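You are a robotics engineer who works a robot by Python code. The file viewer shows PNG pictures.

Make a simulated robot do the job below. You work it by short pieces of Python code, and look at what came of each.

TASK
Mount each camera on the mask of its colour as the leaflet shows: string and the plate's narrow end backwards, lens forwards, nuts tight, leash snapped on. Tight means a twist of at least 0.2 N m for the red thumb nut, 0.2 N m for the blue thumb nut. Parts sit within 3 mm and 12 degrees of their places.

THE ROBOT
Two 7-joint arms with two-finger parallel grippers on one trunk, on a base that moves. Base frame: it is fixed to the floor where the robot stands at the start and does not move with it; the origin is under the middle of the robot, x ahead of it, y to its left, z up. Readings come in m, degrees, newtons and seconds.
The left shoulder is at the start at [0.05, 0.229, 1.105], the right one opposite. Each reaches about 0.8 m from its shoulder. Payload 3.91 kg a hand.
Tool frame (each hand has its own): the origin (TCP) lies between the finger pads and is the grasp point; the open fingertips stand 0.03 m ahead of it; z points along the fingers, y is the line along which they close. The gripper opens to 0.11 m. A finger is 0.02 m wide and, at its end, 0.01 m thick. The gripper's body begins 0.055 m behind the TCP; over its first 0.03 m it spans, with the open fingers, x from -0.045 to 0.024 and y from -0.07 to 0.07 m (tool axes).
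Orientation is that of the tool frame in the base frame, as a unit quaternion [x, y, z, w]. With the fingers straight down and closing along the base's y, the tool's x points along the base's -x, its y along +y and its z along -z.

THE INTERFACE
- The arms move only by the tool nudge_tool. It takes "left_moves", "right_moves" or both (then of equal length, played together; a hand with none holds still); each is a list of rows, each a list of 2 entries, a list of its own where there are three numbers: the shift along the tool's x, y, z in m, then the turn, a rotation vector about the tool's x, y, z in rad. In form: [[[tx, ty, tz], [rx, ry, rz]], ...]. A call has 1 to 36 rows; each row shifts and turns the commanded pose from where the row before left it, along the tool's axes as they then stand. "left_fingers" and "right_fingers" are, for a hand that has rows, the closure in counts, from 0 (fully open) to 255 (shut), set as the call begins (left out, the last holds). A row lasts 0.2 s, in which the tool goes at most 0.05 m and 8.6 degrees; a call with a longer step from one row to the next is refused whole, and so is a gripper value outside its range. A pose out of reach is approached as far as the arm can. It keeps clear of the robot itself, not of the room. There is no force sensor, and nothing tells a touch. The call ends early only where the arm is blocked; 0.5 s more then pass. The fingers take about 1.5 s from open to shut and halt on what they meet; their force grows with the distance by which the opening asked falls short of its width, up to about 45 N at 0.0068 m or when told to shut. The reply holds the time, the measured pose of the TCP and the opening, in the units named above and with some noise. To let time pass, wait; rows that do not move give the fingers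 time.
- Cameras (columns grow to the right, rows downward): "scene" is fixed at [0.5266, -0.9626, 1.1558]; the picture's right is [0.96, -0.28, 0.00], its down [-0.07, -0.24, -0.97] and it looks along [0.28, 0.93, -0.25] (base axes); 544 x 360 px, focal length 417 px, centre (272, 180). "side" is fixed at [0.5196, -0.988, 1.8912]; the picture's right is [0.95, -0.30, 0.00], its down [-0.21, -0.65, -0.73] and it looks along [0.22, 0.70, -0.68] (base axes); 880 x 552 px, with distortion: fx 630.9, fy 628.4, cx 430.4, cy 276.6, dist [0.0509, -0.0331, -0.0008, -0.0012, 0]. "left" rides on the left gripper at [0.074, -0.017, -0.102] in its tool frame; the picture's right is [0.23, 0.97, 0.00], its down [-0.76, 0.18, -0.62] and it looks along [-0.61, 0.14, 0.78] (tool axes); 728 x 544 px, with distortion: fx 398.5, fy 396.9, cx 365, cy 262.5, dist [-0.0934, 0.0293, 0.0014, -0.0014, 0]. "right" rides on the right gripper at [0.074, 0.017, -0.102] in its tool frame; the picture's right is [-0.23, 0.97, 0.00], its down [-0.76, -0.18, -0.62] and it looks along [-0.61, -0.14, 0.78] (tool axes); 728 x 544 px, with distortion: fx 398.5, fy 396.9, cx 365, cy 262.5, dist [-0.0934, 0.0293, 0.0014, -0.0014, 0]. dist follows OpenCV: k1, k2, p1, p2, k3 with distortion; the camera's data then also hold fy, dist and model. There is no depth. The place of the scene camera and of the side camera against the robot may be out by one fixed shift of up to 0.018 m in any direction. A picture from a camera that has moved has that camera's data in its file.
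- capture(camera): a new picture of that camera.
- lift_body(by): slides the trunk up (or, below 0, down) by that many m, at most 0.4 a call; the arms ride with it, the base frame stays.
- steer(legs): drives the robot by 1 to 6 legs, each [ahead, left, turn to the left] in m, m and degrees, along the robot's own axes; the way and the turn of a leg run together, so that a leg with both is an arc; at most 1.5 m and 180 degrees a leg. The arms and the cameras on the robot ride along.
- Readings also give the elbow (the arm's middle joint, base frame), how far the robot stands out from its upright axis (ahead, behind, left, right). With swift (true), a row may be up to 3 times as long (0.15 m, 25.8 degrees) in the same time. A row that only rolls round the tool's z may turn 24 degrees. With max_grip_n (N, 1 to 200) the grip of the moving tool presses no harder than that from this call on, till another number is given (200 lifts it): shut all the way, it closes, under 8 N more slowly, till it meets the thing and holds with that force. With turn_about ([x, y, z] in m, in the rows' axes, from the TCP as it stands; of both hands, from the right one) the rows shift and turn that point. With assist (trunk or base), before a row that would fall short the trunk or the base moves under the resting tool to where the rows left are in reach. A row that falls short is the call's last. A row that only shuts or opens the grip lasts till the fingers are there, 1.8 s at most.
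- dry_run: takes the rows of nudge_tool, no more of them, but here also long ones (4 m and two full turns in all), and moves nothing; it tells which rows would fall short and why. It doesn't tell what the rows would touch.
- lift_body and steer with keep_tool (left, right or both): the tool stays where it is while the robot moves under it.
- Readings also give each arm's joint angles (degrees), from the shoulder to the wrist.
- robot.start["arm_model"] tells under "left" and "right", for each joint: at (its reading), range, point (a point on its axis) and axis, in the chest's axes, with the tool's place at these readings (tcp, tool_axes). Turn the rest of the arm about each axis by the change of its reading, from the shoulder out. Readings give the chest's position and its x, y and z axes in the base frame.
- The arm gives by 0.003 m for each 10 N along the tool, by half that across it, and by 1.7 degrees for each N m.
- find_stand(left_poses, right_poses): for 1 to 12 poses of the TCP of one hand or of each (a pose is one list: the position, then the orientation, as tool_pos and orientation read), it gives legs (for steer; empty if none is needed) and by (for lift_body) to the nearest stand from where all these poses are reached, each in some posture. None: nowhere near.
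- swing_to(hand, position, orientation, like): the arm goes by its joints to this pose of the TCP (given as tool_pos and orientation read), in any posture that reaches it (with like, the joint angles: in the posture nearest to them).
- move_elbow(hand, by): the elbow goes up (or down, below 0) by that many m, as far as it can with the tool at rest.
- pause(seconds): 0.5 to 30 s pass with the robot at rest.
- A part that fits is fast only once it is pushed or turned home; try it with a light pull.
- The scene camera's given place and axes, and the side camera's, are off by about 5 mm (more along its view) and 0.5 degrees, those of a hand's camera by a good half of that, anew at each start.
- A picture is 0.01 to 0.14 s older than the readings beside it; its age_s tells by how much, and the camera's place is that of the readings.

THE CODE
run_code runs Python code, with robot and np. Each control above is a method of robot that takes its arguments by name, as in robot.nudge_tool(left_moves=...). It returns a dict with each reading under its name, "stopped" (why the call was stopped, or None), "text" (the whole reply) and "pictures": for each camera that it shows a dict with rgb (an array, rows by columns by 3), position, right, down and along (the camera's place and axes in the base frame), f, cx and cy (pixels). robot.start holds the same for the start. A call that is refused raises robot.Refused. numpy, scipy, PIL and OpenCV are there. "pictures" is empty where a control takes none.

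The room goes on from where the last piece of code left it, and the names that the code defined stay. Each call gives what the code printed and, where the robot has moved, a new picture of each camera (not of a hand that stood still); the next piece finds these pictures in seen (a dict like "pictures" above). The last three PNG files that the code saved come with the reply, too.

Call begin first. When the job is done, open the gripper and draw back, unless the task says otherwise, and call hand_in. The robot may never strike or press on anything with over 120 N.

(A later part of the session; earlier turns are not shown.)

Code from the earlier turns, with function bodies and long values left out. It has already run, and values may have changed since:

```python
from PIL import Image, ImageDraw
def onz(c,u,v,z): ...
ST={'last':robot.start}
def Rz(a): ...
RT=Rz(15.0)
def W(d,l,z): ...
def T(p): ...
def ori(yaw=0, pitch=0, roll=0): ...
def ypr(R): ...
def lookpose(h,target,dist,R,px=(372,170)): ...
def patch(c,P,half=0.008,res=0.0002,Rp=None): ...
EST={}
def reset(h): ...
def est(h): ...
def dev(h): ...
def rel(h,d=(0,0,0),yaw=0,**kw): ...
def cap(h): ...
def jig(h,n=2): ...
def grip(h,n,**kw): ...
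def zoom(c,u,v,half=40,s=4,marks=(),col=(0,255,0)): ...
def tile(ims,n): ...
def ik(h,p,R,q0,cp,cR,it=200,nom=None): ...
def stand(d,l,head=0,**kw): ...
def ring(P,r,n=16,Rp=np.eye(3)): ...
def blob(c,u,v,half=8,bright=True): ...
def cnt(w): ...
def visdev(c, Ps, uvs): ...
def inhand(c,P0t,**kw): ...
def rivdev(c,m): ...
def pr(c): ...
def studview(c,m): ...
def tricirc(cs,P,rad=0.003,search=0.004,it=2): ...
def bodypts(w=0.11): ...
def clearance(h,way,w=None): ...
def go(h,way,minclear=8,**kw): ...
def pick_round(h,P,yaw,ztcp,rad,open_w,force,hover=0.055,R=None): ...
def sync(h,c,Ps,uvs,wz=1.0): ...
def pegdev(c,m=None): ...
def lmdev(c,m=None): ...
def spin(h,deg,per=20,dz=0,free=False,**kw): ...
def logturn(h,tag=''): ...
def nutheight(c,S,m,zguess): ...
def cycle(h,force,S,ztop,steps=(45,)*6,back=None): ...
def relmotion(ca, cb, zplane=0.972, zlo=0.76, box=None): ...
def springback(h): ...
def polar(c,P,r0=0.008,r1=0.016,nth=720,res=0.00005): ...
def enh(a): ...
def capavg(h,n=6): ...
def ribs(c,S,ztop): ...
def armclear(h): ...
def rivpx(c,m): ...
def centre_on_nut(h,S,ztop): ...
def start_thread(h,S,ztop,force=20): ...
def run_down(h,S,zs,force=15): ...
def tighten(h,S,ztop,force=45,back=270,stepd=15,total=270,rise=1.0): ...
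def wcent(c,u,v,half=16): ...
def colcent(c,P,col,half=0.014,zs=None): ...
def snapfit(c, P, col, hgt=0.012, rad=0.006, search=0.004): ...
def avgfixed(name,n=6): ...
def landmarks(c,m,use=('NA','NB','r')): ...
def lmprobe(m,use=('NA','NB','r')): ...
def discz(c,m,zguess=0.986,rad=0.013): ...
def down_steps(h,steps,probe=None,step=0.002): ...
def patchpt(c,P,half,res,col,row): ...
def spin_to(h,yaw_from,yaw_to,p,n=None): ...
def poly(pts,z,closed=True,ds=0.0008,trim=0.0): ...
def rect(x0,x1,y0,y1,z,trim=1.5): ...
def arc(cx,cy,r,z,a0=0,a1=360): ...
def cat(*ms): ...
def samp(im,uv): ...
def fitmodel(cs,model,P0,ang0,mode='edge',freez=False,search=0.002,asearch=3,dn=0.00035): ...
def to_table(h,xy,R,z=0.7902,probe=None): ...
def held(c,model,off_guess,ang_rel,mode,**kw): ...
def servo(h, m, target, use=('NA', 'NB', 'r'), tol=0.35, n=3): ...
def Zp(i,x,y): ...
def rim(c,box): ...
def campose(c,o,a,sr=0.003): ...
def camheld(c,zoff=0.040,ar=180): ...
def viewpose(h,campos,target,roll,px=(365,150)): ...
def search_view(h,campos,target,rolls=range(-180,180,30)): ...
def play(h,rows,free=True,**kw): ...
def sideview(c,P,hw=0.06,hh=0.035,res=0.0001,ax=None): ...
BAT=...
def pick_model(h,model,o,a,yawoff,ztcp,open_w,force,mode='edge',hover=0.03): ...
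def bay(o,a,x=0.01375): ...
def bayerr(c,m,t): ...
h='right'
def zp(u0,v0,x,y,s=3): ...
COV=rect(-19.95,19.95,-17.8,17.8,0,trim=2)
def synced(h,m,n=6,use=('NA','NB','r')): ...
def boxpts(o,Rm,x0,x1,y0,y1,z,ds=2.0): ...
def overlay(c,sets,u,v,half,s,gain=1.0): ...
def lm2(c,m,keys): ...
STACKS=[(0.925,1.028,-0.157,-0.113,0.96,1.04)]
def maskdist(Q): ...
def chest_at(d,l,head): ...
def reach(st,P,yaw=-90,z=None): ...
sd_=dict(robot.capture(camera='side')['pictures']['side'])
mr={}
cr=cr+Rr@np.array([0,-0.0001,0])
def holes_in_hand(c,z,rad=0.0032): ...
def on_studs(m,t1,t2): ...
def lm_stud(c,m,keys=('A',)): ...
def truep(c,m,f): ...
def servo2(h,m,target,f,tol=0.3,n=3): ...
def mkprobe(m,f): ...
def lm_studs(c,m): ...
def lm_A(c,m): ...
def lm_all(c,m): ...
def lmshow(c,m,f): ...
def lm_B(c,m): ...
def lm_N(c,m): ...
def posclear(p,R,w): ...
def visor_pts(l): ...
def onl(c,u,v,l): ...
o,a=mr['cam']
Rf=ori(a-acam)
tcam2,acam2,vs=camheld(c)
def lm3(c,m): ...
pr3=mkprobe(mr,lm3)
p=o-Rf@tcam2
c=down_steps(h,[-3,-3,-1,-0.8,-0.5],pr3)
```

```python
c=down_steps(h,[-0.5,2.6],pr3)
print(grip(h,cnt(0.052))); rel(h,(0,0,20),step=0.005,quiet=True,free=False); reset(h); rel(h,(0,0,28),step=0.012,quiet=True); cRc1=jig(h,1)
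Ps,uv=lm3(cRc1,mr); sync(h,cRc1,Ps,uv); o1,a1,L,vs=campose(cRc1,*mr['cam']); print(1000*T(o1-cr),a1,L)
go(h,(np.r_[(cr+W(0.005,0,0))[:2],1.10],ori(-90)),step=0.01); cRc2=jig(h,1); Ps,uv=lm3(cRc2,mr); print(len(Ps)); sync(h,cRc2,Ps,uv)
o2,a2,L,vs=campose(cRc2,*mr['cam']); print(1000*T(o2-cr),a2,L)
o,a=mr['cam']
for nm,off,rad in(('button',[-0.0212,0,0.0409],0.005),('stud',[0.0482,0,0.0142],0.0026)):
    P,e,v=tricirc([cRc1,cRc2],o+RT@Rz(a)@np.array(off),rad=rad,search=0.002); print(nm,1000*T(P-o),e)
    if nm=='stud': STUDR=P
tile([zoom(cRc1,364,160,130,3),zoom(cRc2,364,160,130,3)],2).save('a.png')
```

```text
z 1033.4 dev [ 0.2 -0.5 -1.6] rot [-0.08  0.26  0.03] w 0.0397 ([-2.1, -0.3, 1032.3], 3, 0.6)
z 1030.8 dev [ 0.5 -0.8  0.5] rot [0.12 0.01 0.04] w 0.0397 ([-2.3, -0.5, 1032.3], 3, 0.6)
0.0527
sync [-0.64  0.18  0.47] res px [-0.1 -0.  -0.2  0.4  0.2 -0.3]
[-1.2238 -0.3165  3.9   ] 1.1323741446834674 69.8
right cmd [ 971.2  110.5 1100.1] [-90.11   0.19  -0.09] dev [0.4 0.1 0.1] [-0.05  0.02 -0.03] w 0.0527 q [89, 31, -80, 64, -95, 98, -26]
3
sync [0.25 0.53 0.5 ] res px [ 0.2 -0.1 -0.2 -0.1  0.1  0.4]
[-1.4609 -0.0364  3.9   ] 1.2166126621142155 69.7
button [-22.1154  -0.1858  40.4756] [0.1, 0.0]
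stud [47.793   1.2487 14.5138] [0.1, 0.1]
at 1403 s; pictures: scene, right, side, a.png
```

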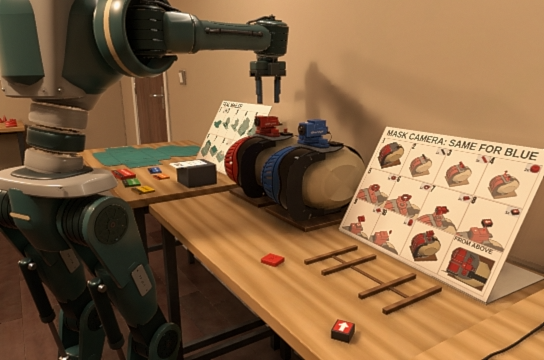

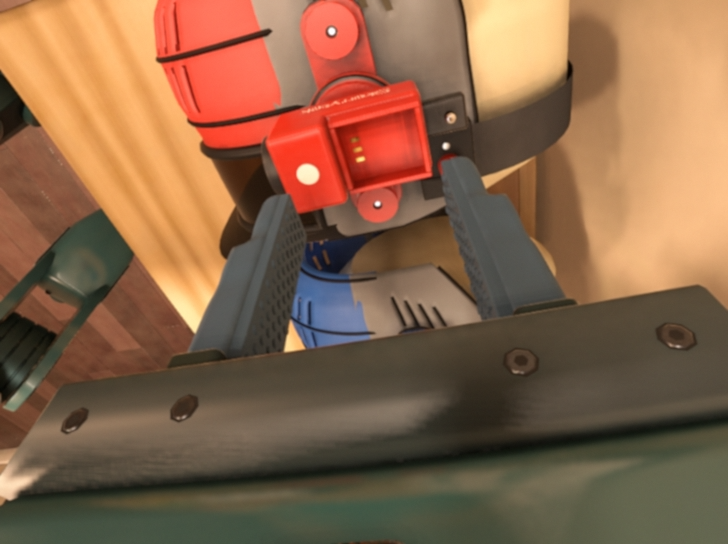

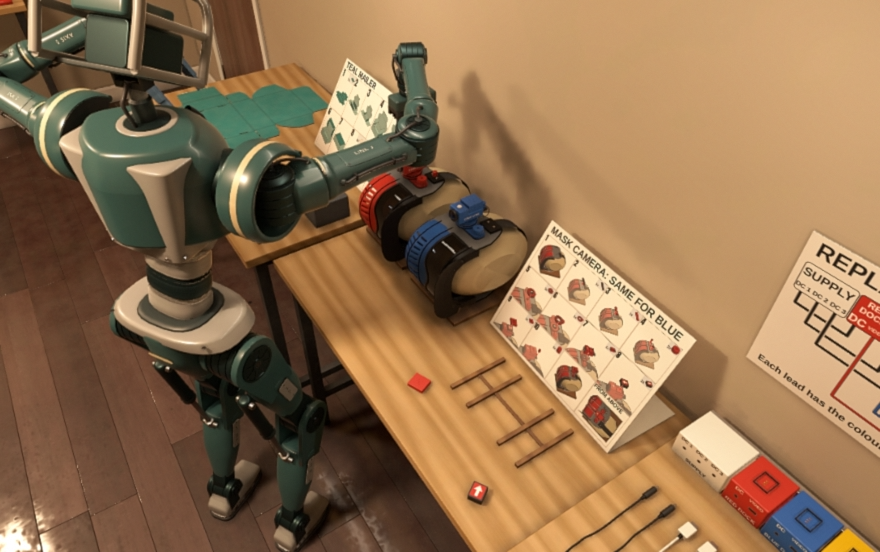

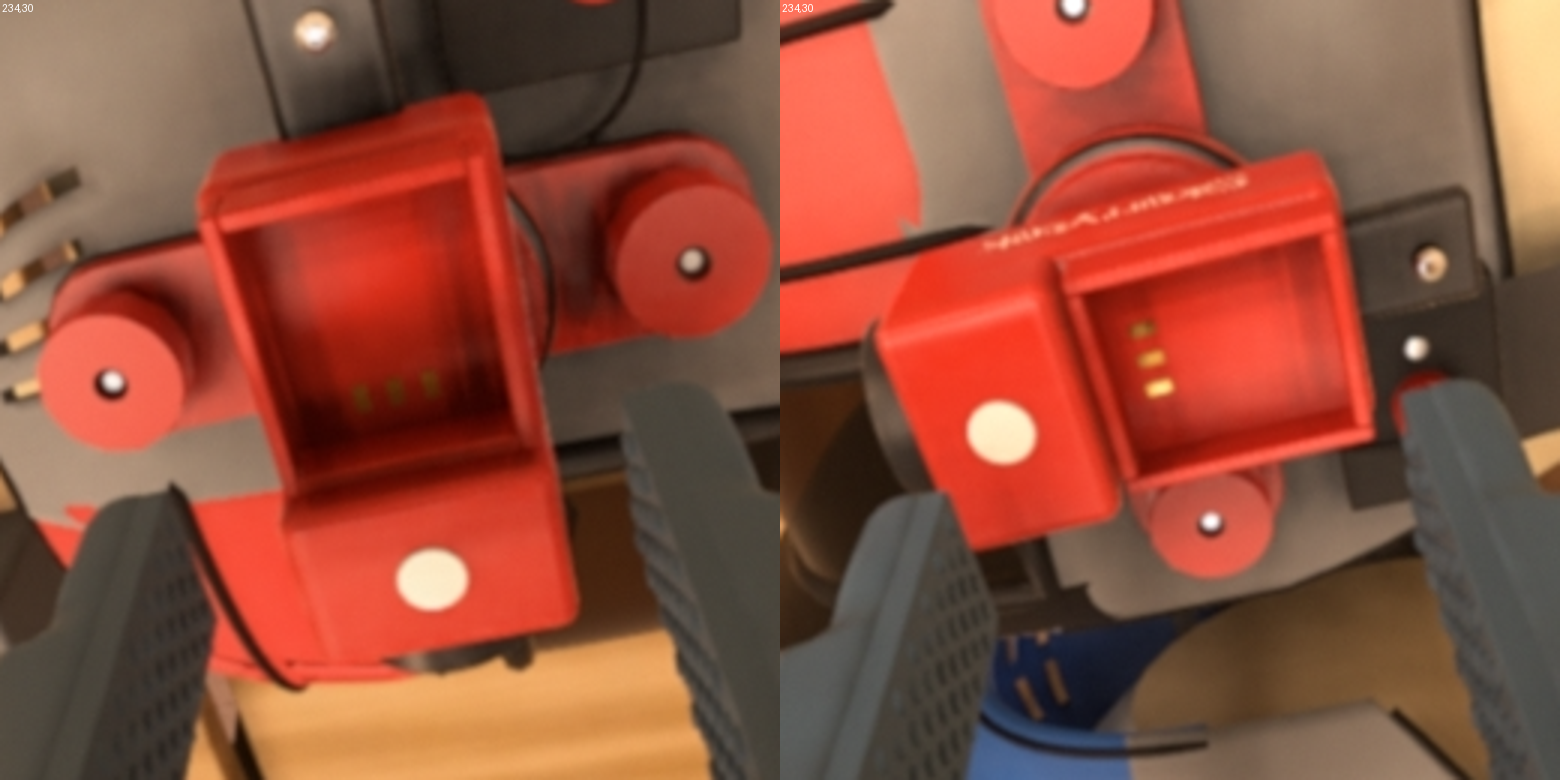

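```python
mr['cam']=(np.r_[(cr+W(-0.00135,-0.0002,0))[:2],0.9924],1.15)
STACKS.append((0.922,1.025,0.088,0.132,0.96,1.035))
Pb=onz(sd_,478,490,0.778); print(T(Pb))
go(h,[(W(0.93,0.08,1.13),ori(-90)),(W(0.79,-0.05,1.14),ori(-90)),(W(0.75,-0.35,1.08),ori(-100)),(W(0.67,-0.60,0.87),ori(-120))],step=0.035,fingers=cnt(0.06)); c=jig(h,1); print(armclear(h))
Image.fromarray(patch(c,W(0.66,-0.63,0.778),0.05,0.0002)[0]).save('a.png')
```

```text
[ 0.6464 -0.6334  0.778 ]
right cmd [ 671.2 -599.8  868.3] [-119.55   -0.12   -0.33] dev [ 0.   0.  -0.1] [0.01 0.01 0.01] w 0.0596 q [90, 134, -128, 79, -82, 54, -86]
(array([ 0.464, -0.479,  1.237]), 322)
at 1410 s; pictures: scene, right, side, a.png
```

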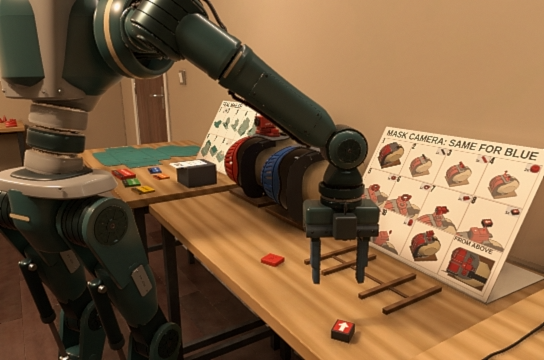

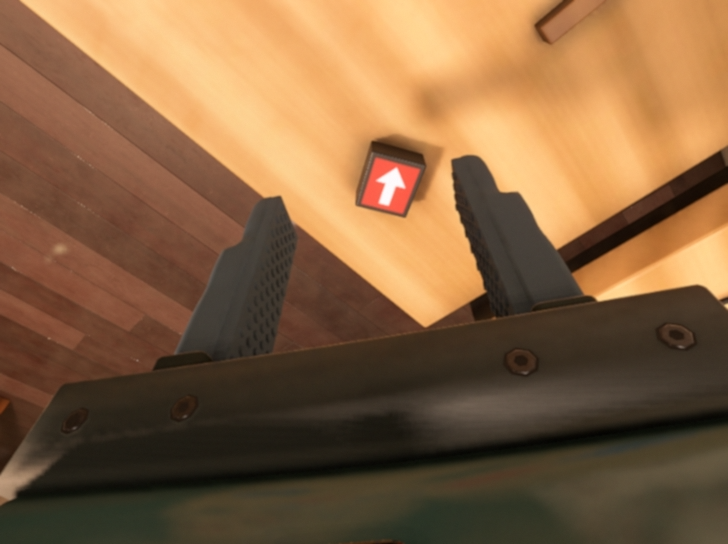

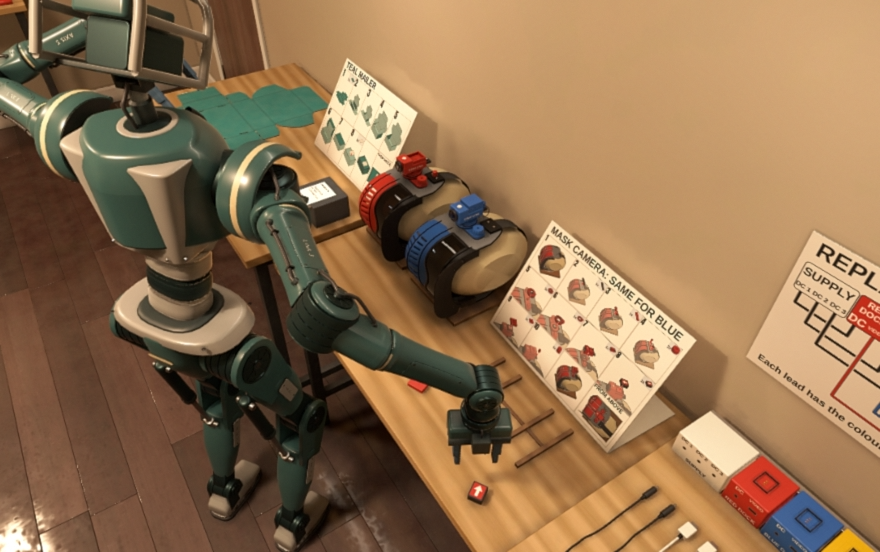

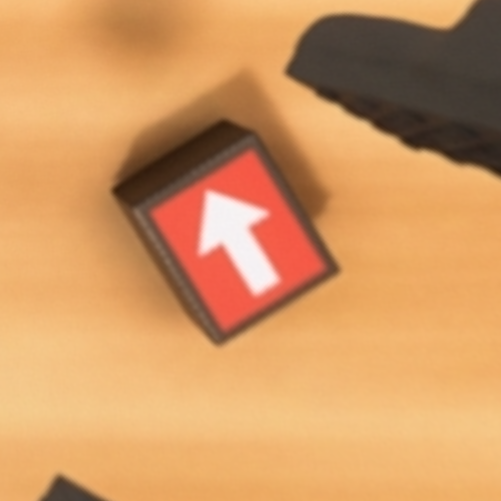

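```python
ob,ab,vs=fitmodel([c],BAT,W(0.6622,-0.6278,0.7779),30.2,'edge'); print(T(ob),ab)
spin(h,209,22); print(ypr(est(h)[1]),ST['last']['right_joint angles'])
tb,arb=pick_model(h,BAT,ob,ab,0,0.7779-0.0065+0.03,0.045,35)
```

```text
[ 0.662  -0.6276  0.7779] 31.45759647102009
[31.335  -0.1352  0.3441] [72.6, 125.3, -131.9, 79.5, -59.8, 39.5, 116.6]
right cmd [ 662.4 -628.   831.6] [31.27  0.2  -0.09] dev [ 0.1 -0.1  0. ] [ 0.   -0.01 -0.01] w 0.0448 q [86, 123, -144, 67, -56, 40, 108]
seen [ 0.6605 -0.6294  0.7779] 31.79
right cmd [ 660.4 -629.5  803.6] [31.78  0.04 -0.02] dev [-0.2 -0.2  1. ] [ 0.03 -0.18 -0.01] w 0.0448 q [101, 127, -148, 61, -68, 44, 109]
seen-tcp [  0.09  -0.06 -25.88]
w 0.029
in hand [ 0.48  0.11 23.5 ] angle -0.08
at 1421 s; pictures: scene, right, side, a.png
```

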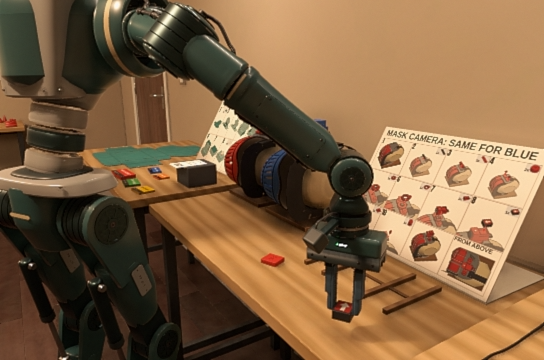

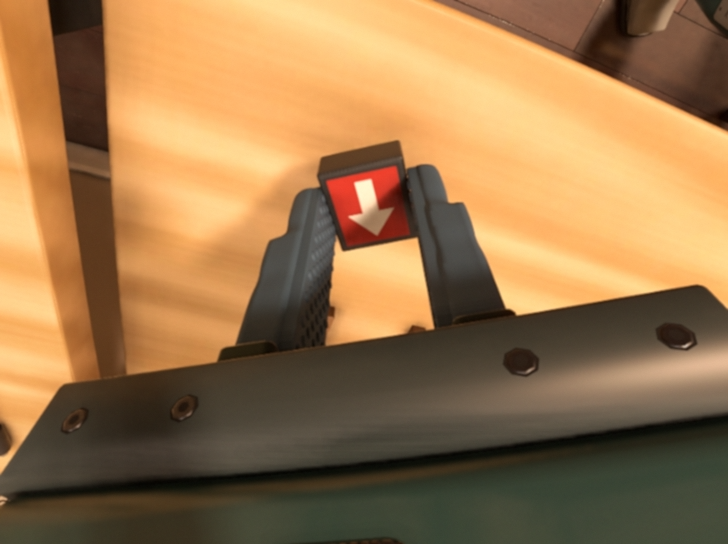

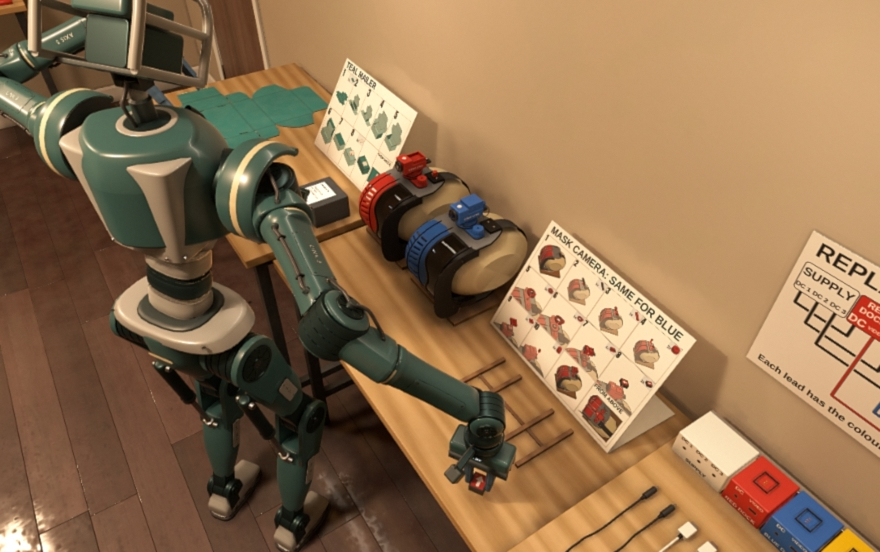

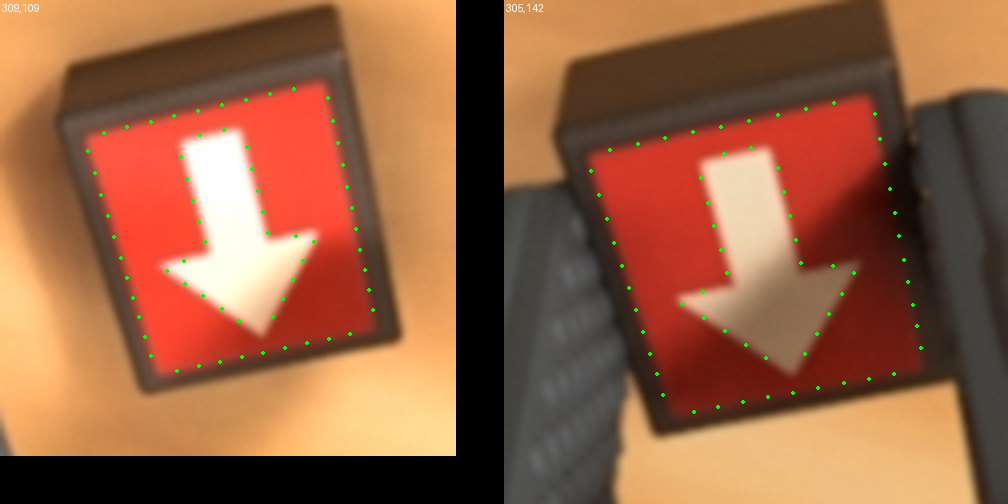

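```python
o,a=mr['cam']; Rf=ori(a-180-arb); p=bay(o,a,0.0135)-Rf@tb; print(1000*T(p-cr))
go(h,[(W(0.68,-0.58,0.90),ori(80)),(W(0.75,-0.35,1.09),ori(160)),(W(0.79,-0.05,1.15),ori(-150)),(W(0.93,0.08,1.14),ori(-170)),(np.r_[p[:2],1.12],Rf),(np.r_[p[:2],1.08],Rf)],step=0.028); c=jig(h,1); print(armclear(h))
tb2,ar2,vs=held(c,BAT,tb,0,'edge',search=0.001); print(pr3(c)); 
Ps,uv=lm3(c,mr); tile(vs+[zoom(c,*u,15,6,[u]) for u in uv],4).save('a.png')
```

```text
[11.6634  0.1722 27.4008]
right cmd [ 977.7  111.  1079.2] [-178.9    -0.08    0.24] dev [ 0.  0. -0.] [-0. -0. -0.] w 0.0289 q [86, 30, -79, 62, -97, 97, 62]
(array([ 0.824, -0.143,  1.239]), 147)
in hand [ 0.45  0.12 23.5 ] angle -0.03
([11.8, 1.5, 1079.7], 3, 0.3)
at 1431 s; pictures: scene, right, side
```

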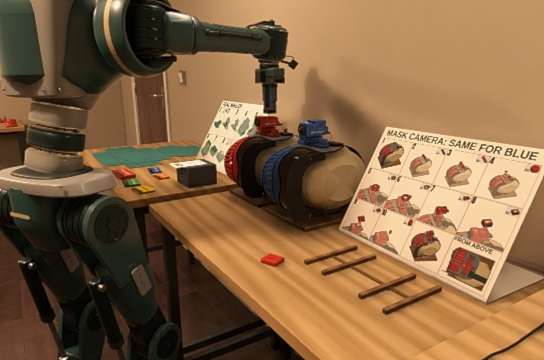

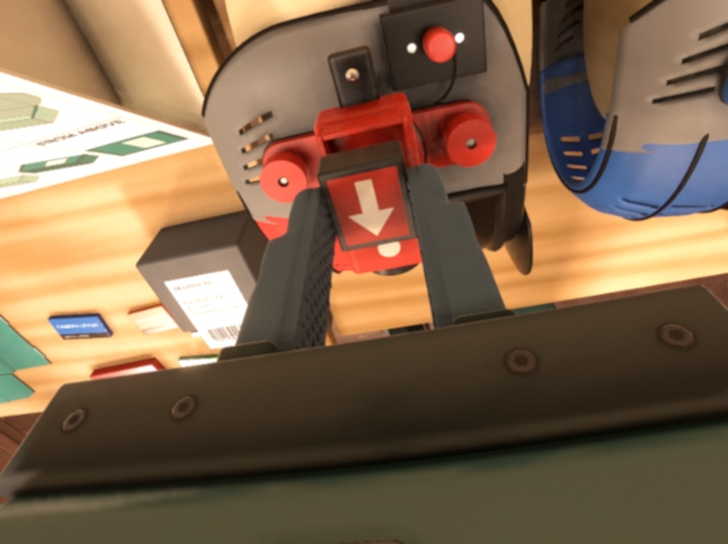

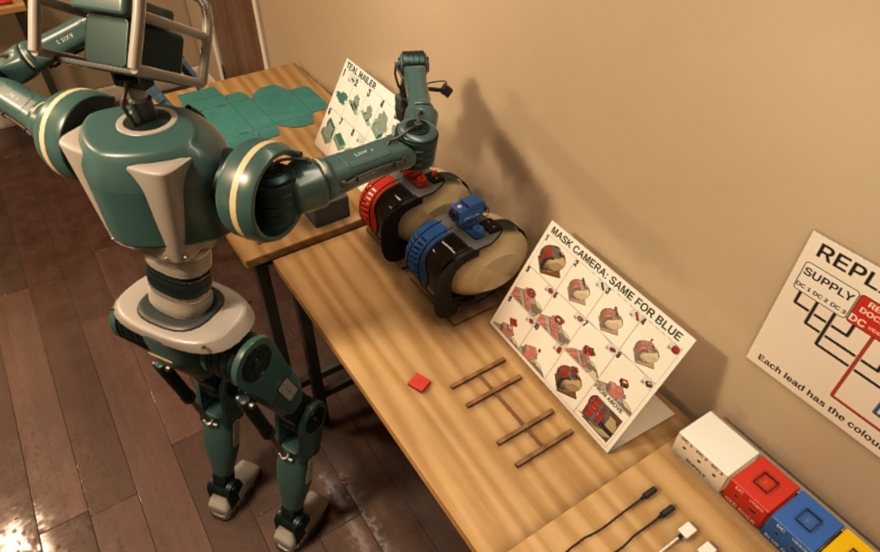

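```python
def guided(h,m,target,steps,f,gain=0.6):
    c=cap(h)
    for dz in steps:
        tp,res,k=truep(c,m,f); e=1000*T(target-tp)
        rel(h,(gain*e[0],gain*e[1],-dz),step=0.003,free=False,quiet=True); c=cap(h); tp,res,k=truep(c,m,f)
        print('cmd z %.1f true z %.1f'%(1000*EST[h]['p'][2],1000*tp[2]),'err',(1000*T(target-tp))[:2].round(2),k,round(res,1))
    return c
c=guided(h,mr,p,[3,2,2,1.5],lm3)
c=down_steps(h,[1.5,1.5,1.5],pr3)
```

```text
cmd z 1075.8 true z 1075.8 err [ 0.41 -0.4 ] 3 0.5
cmd z 1073.8 true z 1074.5 err [1.09 0.43] 3 0.3
cmd z 1071.8 true z 1072.5 err [-0.34  0.02] 3 0.5
cmd z 1070.3 true z 1071.2 err [-0.98 -0.79] 3 0.4
z 1068.8 dev [ 0.4  0.1 -0.3] rot [0.01 0.08 0.03] w 0.0289 ([11.8, 1.5, 1069.9], 3, 0.4)
z 1067.3 dev [ 0.2 -0.5  0.5] rot [-0.12 -0.02  0.03] w 0.0289 ([12.4, 0.3, 1068.9], 3, 0.4)
z 1065.8 dev [ 0.6 -0.   1.4] rot [-0.13 -0.14  0.03] w 0.0289 ([12.3, 0.4, 1067.8], 3, 0.4)
at 1436 s; pictures: scene, right, side
```

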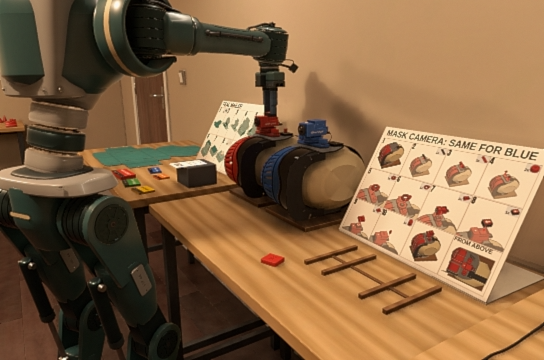

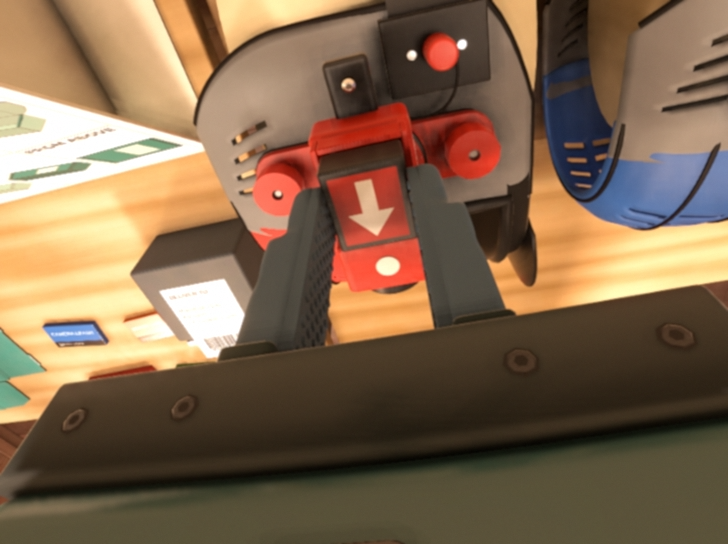

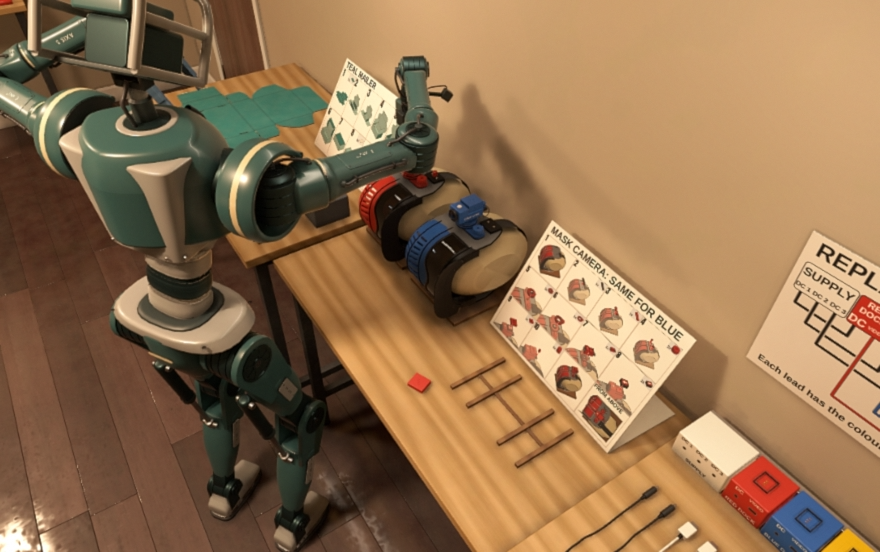

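```python
c=down_steps(h,[1.2,1.2,1.2,1.2],pr3); zoom(c,364,210,90,4).save('a.png')
```

```text
z 1064.6 dev [-0.  -1.1  1.1] rot [-0.13 -0.14  0.03] w 0.0289 ([12.3, 0.4, 1066.9], 3, 0.4)
z 1063.4 dev [ 0.6 -0.6  2.1] rot [ 0.09 -0.16  0.03] w 0.0289 ([12.4, 0.3, 1066.3], 3, 0.5)
z 1062.2 dev [ 0.4 -1.   2.7] rot [ 0.11 -0.05  0.03] w 0.0289 ([12.4, 0.2, 1065.8], 3, 0.4)
z 1061.0 dev [ 0.3 -0.9  3.5] rot [ 0.11 -0.05  0.03] w 0.0289 ([12.4, 0.2, 1065.5], 3, 0.4)
at 1438 s; pictures: scene, side, a.png
```

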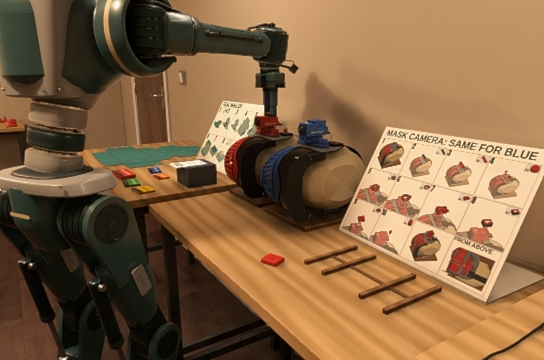

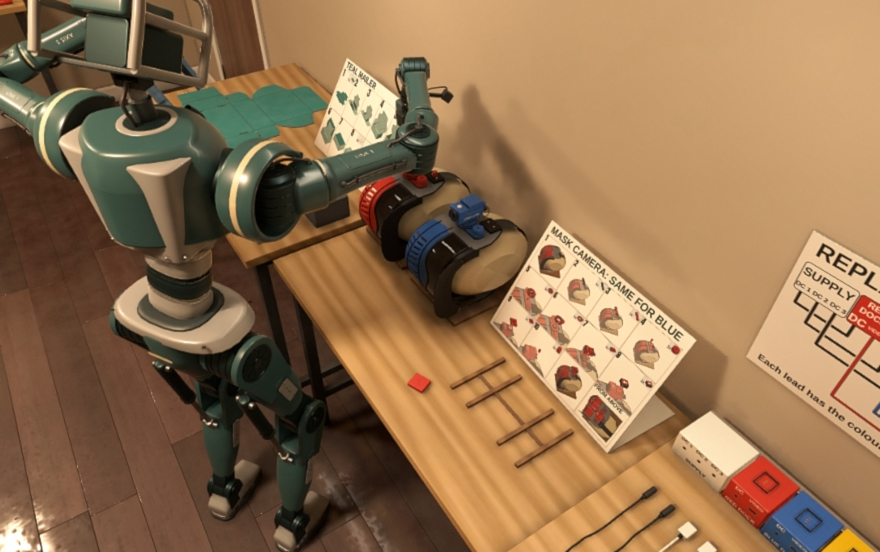

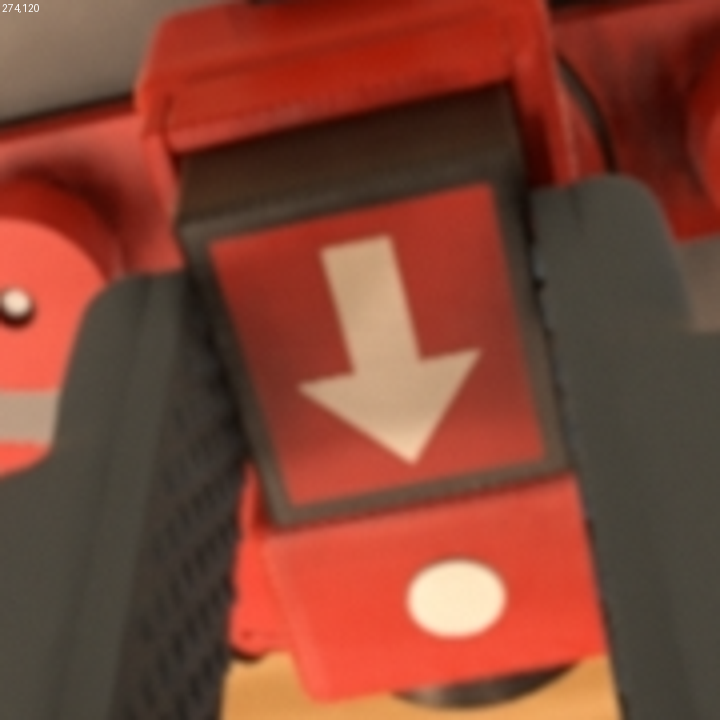

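```python
c=down_steps(h,[1.2,1.2,1.2],pr3); t_,a_,vs=held(c,BAT,tb,0,'edge',search=0.001)
```

```text
z 1059.8 dev [ 0.6 -0.7  3.5] rot [ 0.11 -0.05  0.03] w 0.0289 ([12.5, 0.3, 1065.0], 3, 0.4)
z 1058.6 dev [ 0.1 -1.   5.1] rot [ 0.21 -0.18  0.03] w 0.0289 ([12.5, 0.3, 1064.2], 3, 0.4)
z 1057.4 dev [ 0.3 -1.   4.6] rot [ 0.11 -0.05  0.03] w 0.0289 ([12.5, 0.2, 1061.8], 3, 0.5)
in hand [ 0.43  0.15 23.5 ] angle 0.04
at 1440 s; pictures: scene, right, side
```

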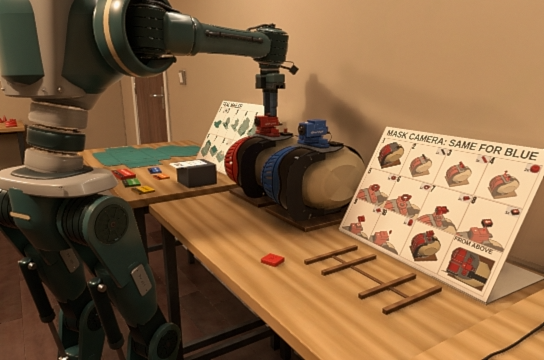

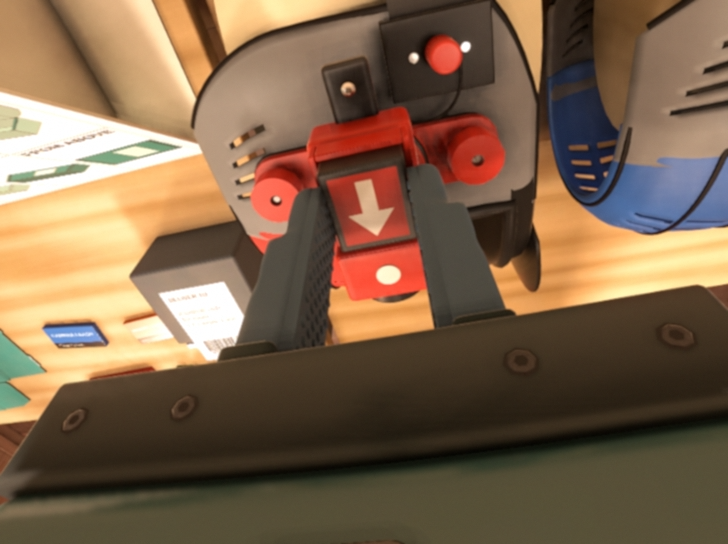

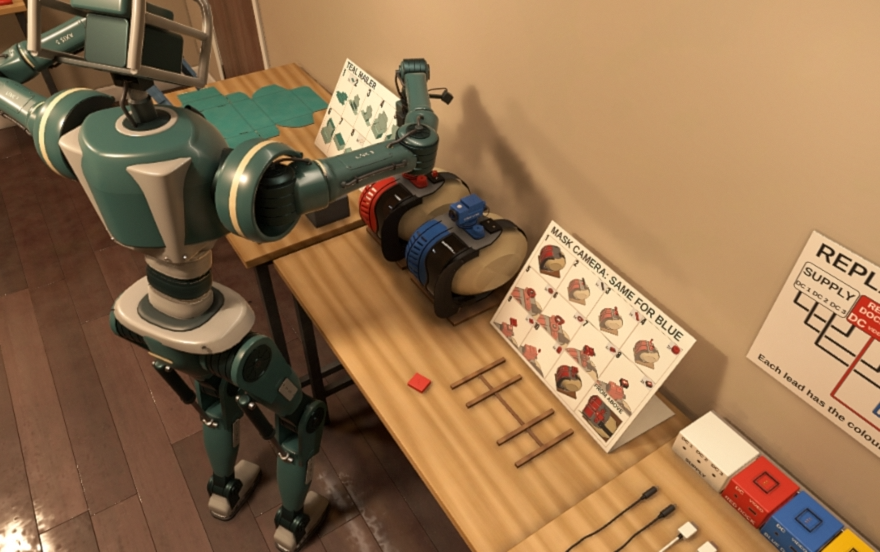

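```python
c=down_steps(h,[1.2,1.2,1.2,1.2,1],pr3)
```

```text
z 1056.2 dev [ 0.4 -1.1  3.8] rot [ 0.11 -0.05  0.03] w 0.0289 ([12.5, 0.3, 1060.5], 3, 0.5)
z 1055.0 dev [ 0.9 -1.3  4.2] rot [ 0.11 -0.05  0.03] w 0.0289 ([12.4, 0.3, 1059.9], 3, 0.5)
z 1053.8 dev [ 1.  -1.3  5.3] rot [ 0.21 -0.18  0.03] w 0.0289 ([12.4, 0.3, 1059.9], 3, 0.6)
z 1052.6 dev [ 0.6 -1.   6.7] rot [ 0.42 -0.32  0.03] w 0.0289 ([12.2, -0.1, 1059.7], 3, 0.7)
z 1051.6 dev [ 0.8 -0.9  7.7] rot [ 0.21 -0.18  0.14] w 0.0289 ([12.4, 0.0, 1059.7], 3, 0.6)
at 1442 s; pictures: scene, side
```

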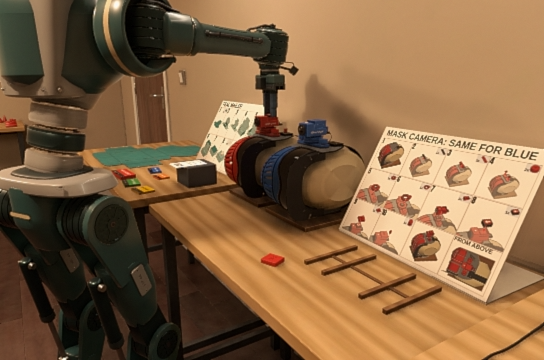

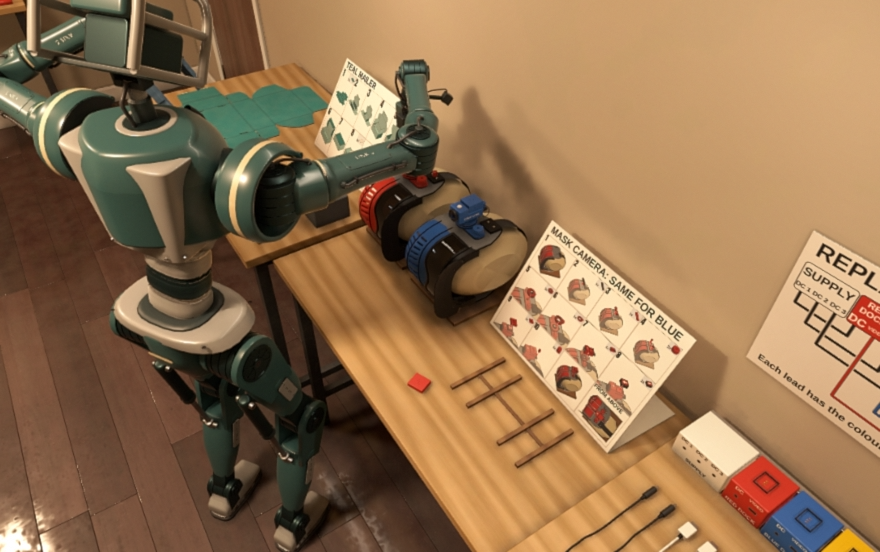

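```python
c=down_steps(h,[-3,-3,-2,-0.8,-0.6,2.4],pr3)
print(grip(h,cnt(0.040)))
rel(h,(0,0,12),step=0.004,quiet=True,free=False); reset(h); rel(h,(0,0,27),step=0.01,quiet=True); cR1=jig(h,1); Ps,uv=lm3(cR1,mr); sync(h,cR1,Ps,uv)
o,a=mr['cam']; Pb=bay(o,a)+[0,0,0.044]
R=ori(-90); p=lookpose(h,Pb,0.20,R,px=(372,150)); go(h,[(est(h)[0]+[0,0,0.02],est(h)[1]),(p,R)],step=0.02); cR2=jig(h,1); Ps,uv=lm3(cR2,mr); sync(h,cR2,Ps,uv)
ob,ab,vs=fitmodel([cR1,cR2],BAT,Pb,a-180,'edge',freez=True); print(T(ob),ab,1000*T(ob-bay(o,a)))
Pq,e,v2=tricirc([cR1,cR2],o+RT@Rz(a)@np.array([-0.0212,0,0.0409]),rad=0.005); print(1000*T(Pq-o),e)
tile(vs+[zoom(cR2,372,170,120,2)],3).save('a.png')
```

```text
z 1054.6 dev [ 0.6 -1.   4.7] rot [ 0.21 -0.18  0.14] w 0.0289 ([12.2, -0.1, 1059.8], 3, 0.6)
z 1057.6 dev [ 0.4 -0.6  2.3] rot [ 0.11 -0.05  0.14] w 0.0289 ([12.4, 0.3, 1059.8], 3, 0.7)
z 1059.6 dev [ 0.3 -0.6  0.4] rot [-0.01 -0.04  0.03] w 0.0289 ([12.4, 0.4, 1059.8], 3, 0.6)
z 1060.4 dev [ 0.6 -0.9 -1.1] rot [-0.01 -0.04  0.03] w 0.0289 ([12.3, 0.2, 1059.9], 3, 0.4)
z 1061.0 dev [ 0.5 -0.9 -1.6] rot [-0.01 -0.04  0.03] w 0.0289 ([12.3, 0.2, 1060.0], 3, 0.4)
z 1058.6 dev [ 0.5 -1.   0.8] rot [-0.01 -0.04  0.03] w 0.0289 ([12.3, 0.1, 1060.0], 3, 0.3)
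0.0399
sync [-0.05  0.09  0.63] res px [-0.2 -0.1 -0.3  0.2  0.5  0. ]
right cmd [ 974.   113.9 1119. ] [-89.65  -0.15  -0.11] dev [ 0.2 -0.2 -1.4] [0.04 0.03 0.08] w 0.0399 q [91, 30, -80, 62, -94, 100, -27]
sync [0.97 0.57 0.58] res px [ 0.   0.1  0.1 -0.4 -0.1  0.6]
[0.978  0.1105 1.0343] -178.79842035813658 [-0.2585  0.0036 41.9157]
[-21.5583  -0.3904  40.1152] [0.5, 0.5]
at 1454 s; pictures: scene, right, side, a.png
```

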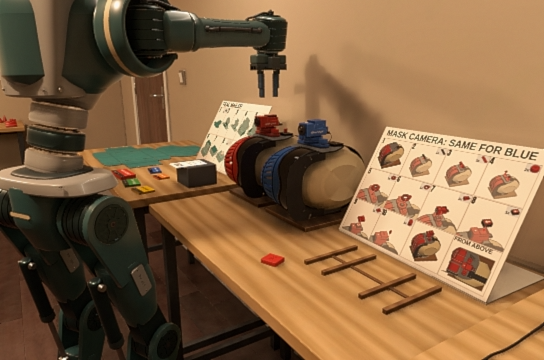

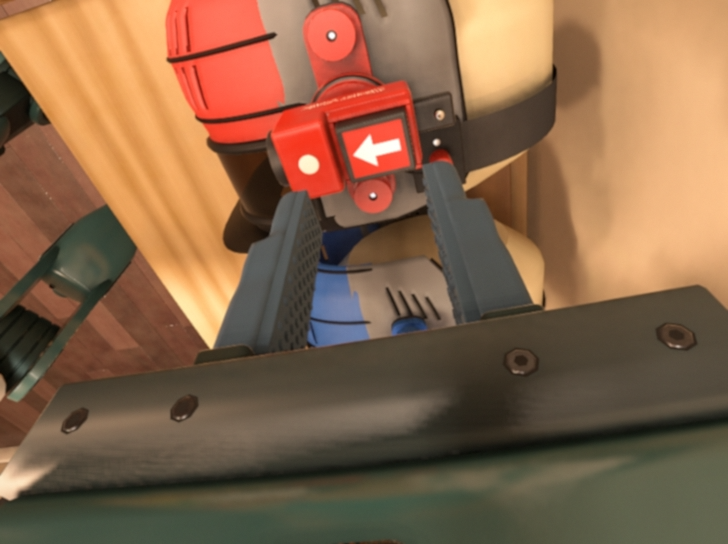

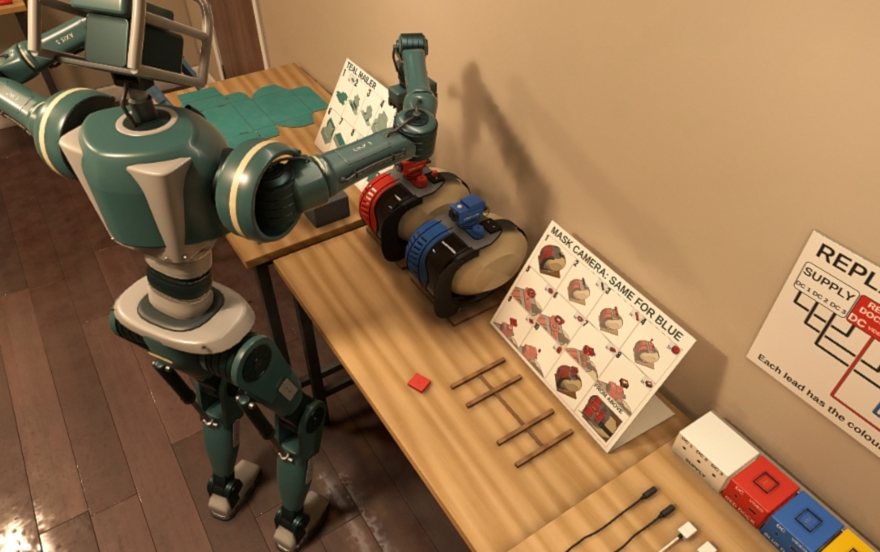

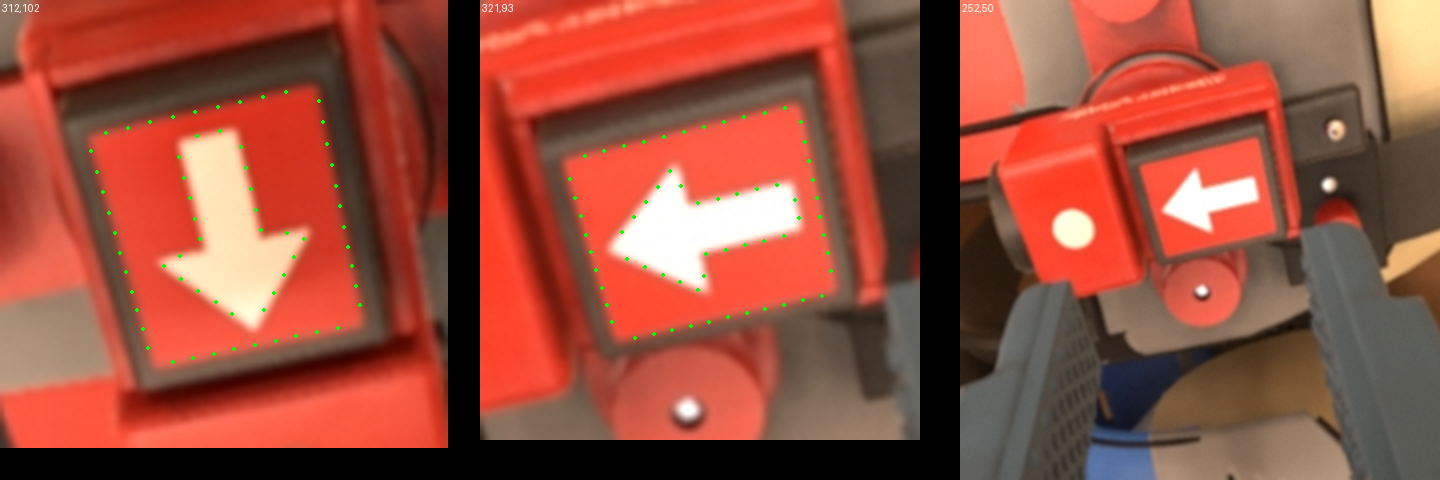

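```python
Pc=onz(sd_,419,381,0.769); print(T(Pc))
go(h,[(W(0.93,0.08,1.14),ori(-90)),(W(0.79,-0.05,1.14),ori(-90)),(W(0.75,-0.33,1.05),ori(-90)),(W(0.70,-0.345,0.85),ori(-90))],step=0.035,fingers=cnt(0.06)); c=jig(h,1); print(armclear(h))
Image.fromarray(patch(c,W(0.70,-0.345,0.7686),0.05,0.0002)[0]).save('a.png')
```

```text
[ 0.692  -0.3495  0.769 ]
right cmd [ 699.8 -344.2  851.2] [-90.2    0.22  -0.11] dev [-0.   0.   0.1] [-0.01  0.   -0.01] w 0.0598 q [86, 122, -135, 123, -120, 49, -47]
(array([ 0.535, -0.482,  1.249]), 149)
at 1460 s; pictures: scene, right, side, a.png
```

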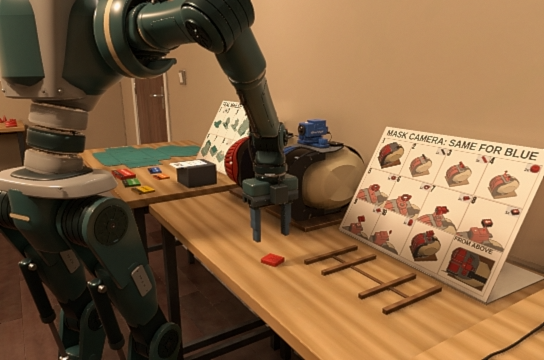

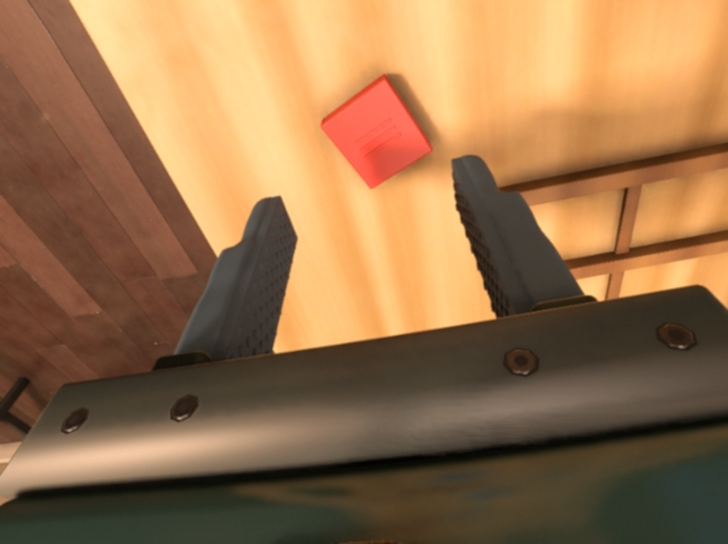

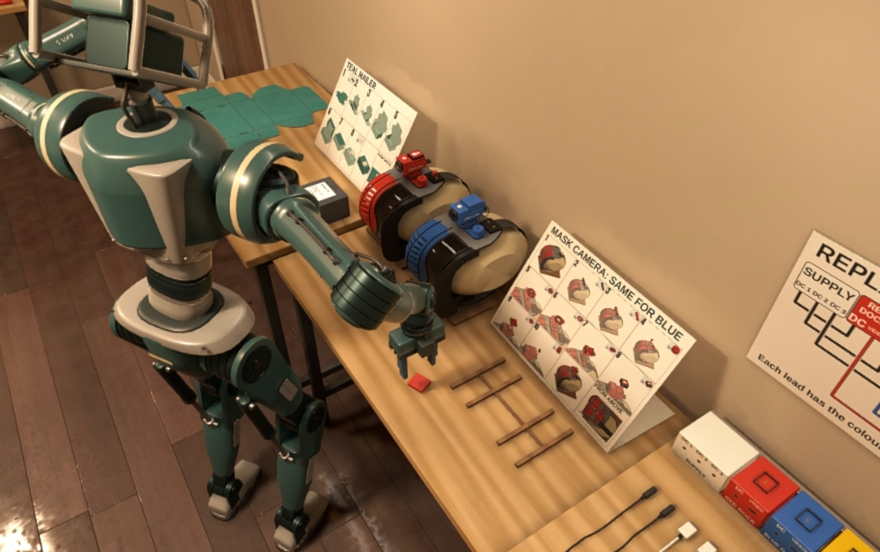

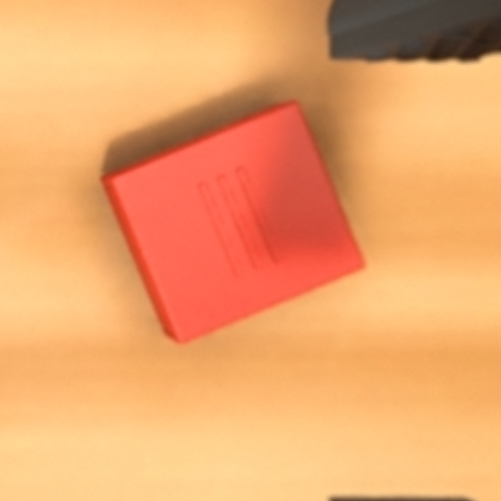

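```python
oc,ac,vs=fitmodel([c],COV,W(0.7056,-0.3428,0.7686),-67.8,'edge',search=0.001); print(T(oc),ac)
tc,arc_=pick_model(h,COV,oc,ac,0,0.7910,0.052,30)
```

```text
[ 0.7054 -0.3426  0.7686] -67.17143327331029
right cmd [ 705.4 -342.9  820.5] [-67.04  -0.05   0.11] dev [-0.  -1.  -1.5] [ 0.17 -0.15  0.25] w 0.052 q [65, 107, -129, 118, -125, 32, -54]
seen [ 0.7055 -0.3426  0.7686] -67.28
right cmd [ 705.6 -342.6  793. ] [-67.23  -0.02   0.03] dev [ 0.8  0.1 -0.2] [ 0.14 -0.13  0.27] w 0.052 q [58, 99, -129, 113, -131, 26, -42]
seen-tcp [  0.29  -0.1  -24.63]
w 0.0355
in hand [-0.65 -0.51 22.4 ] angle -0.7
at 1468 s; pictures: scene, right, side, a.png
```

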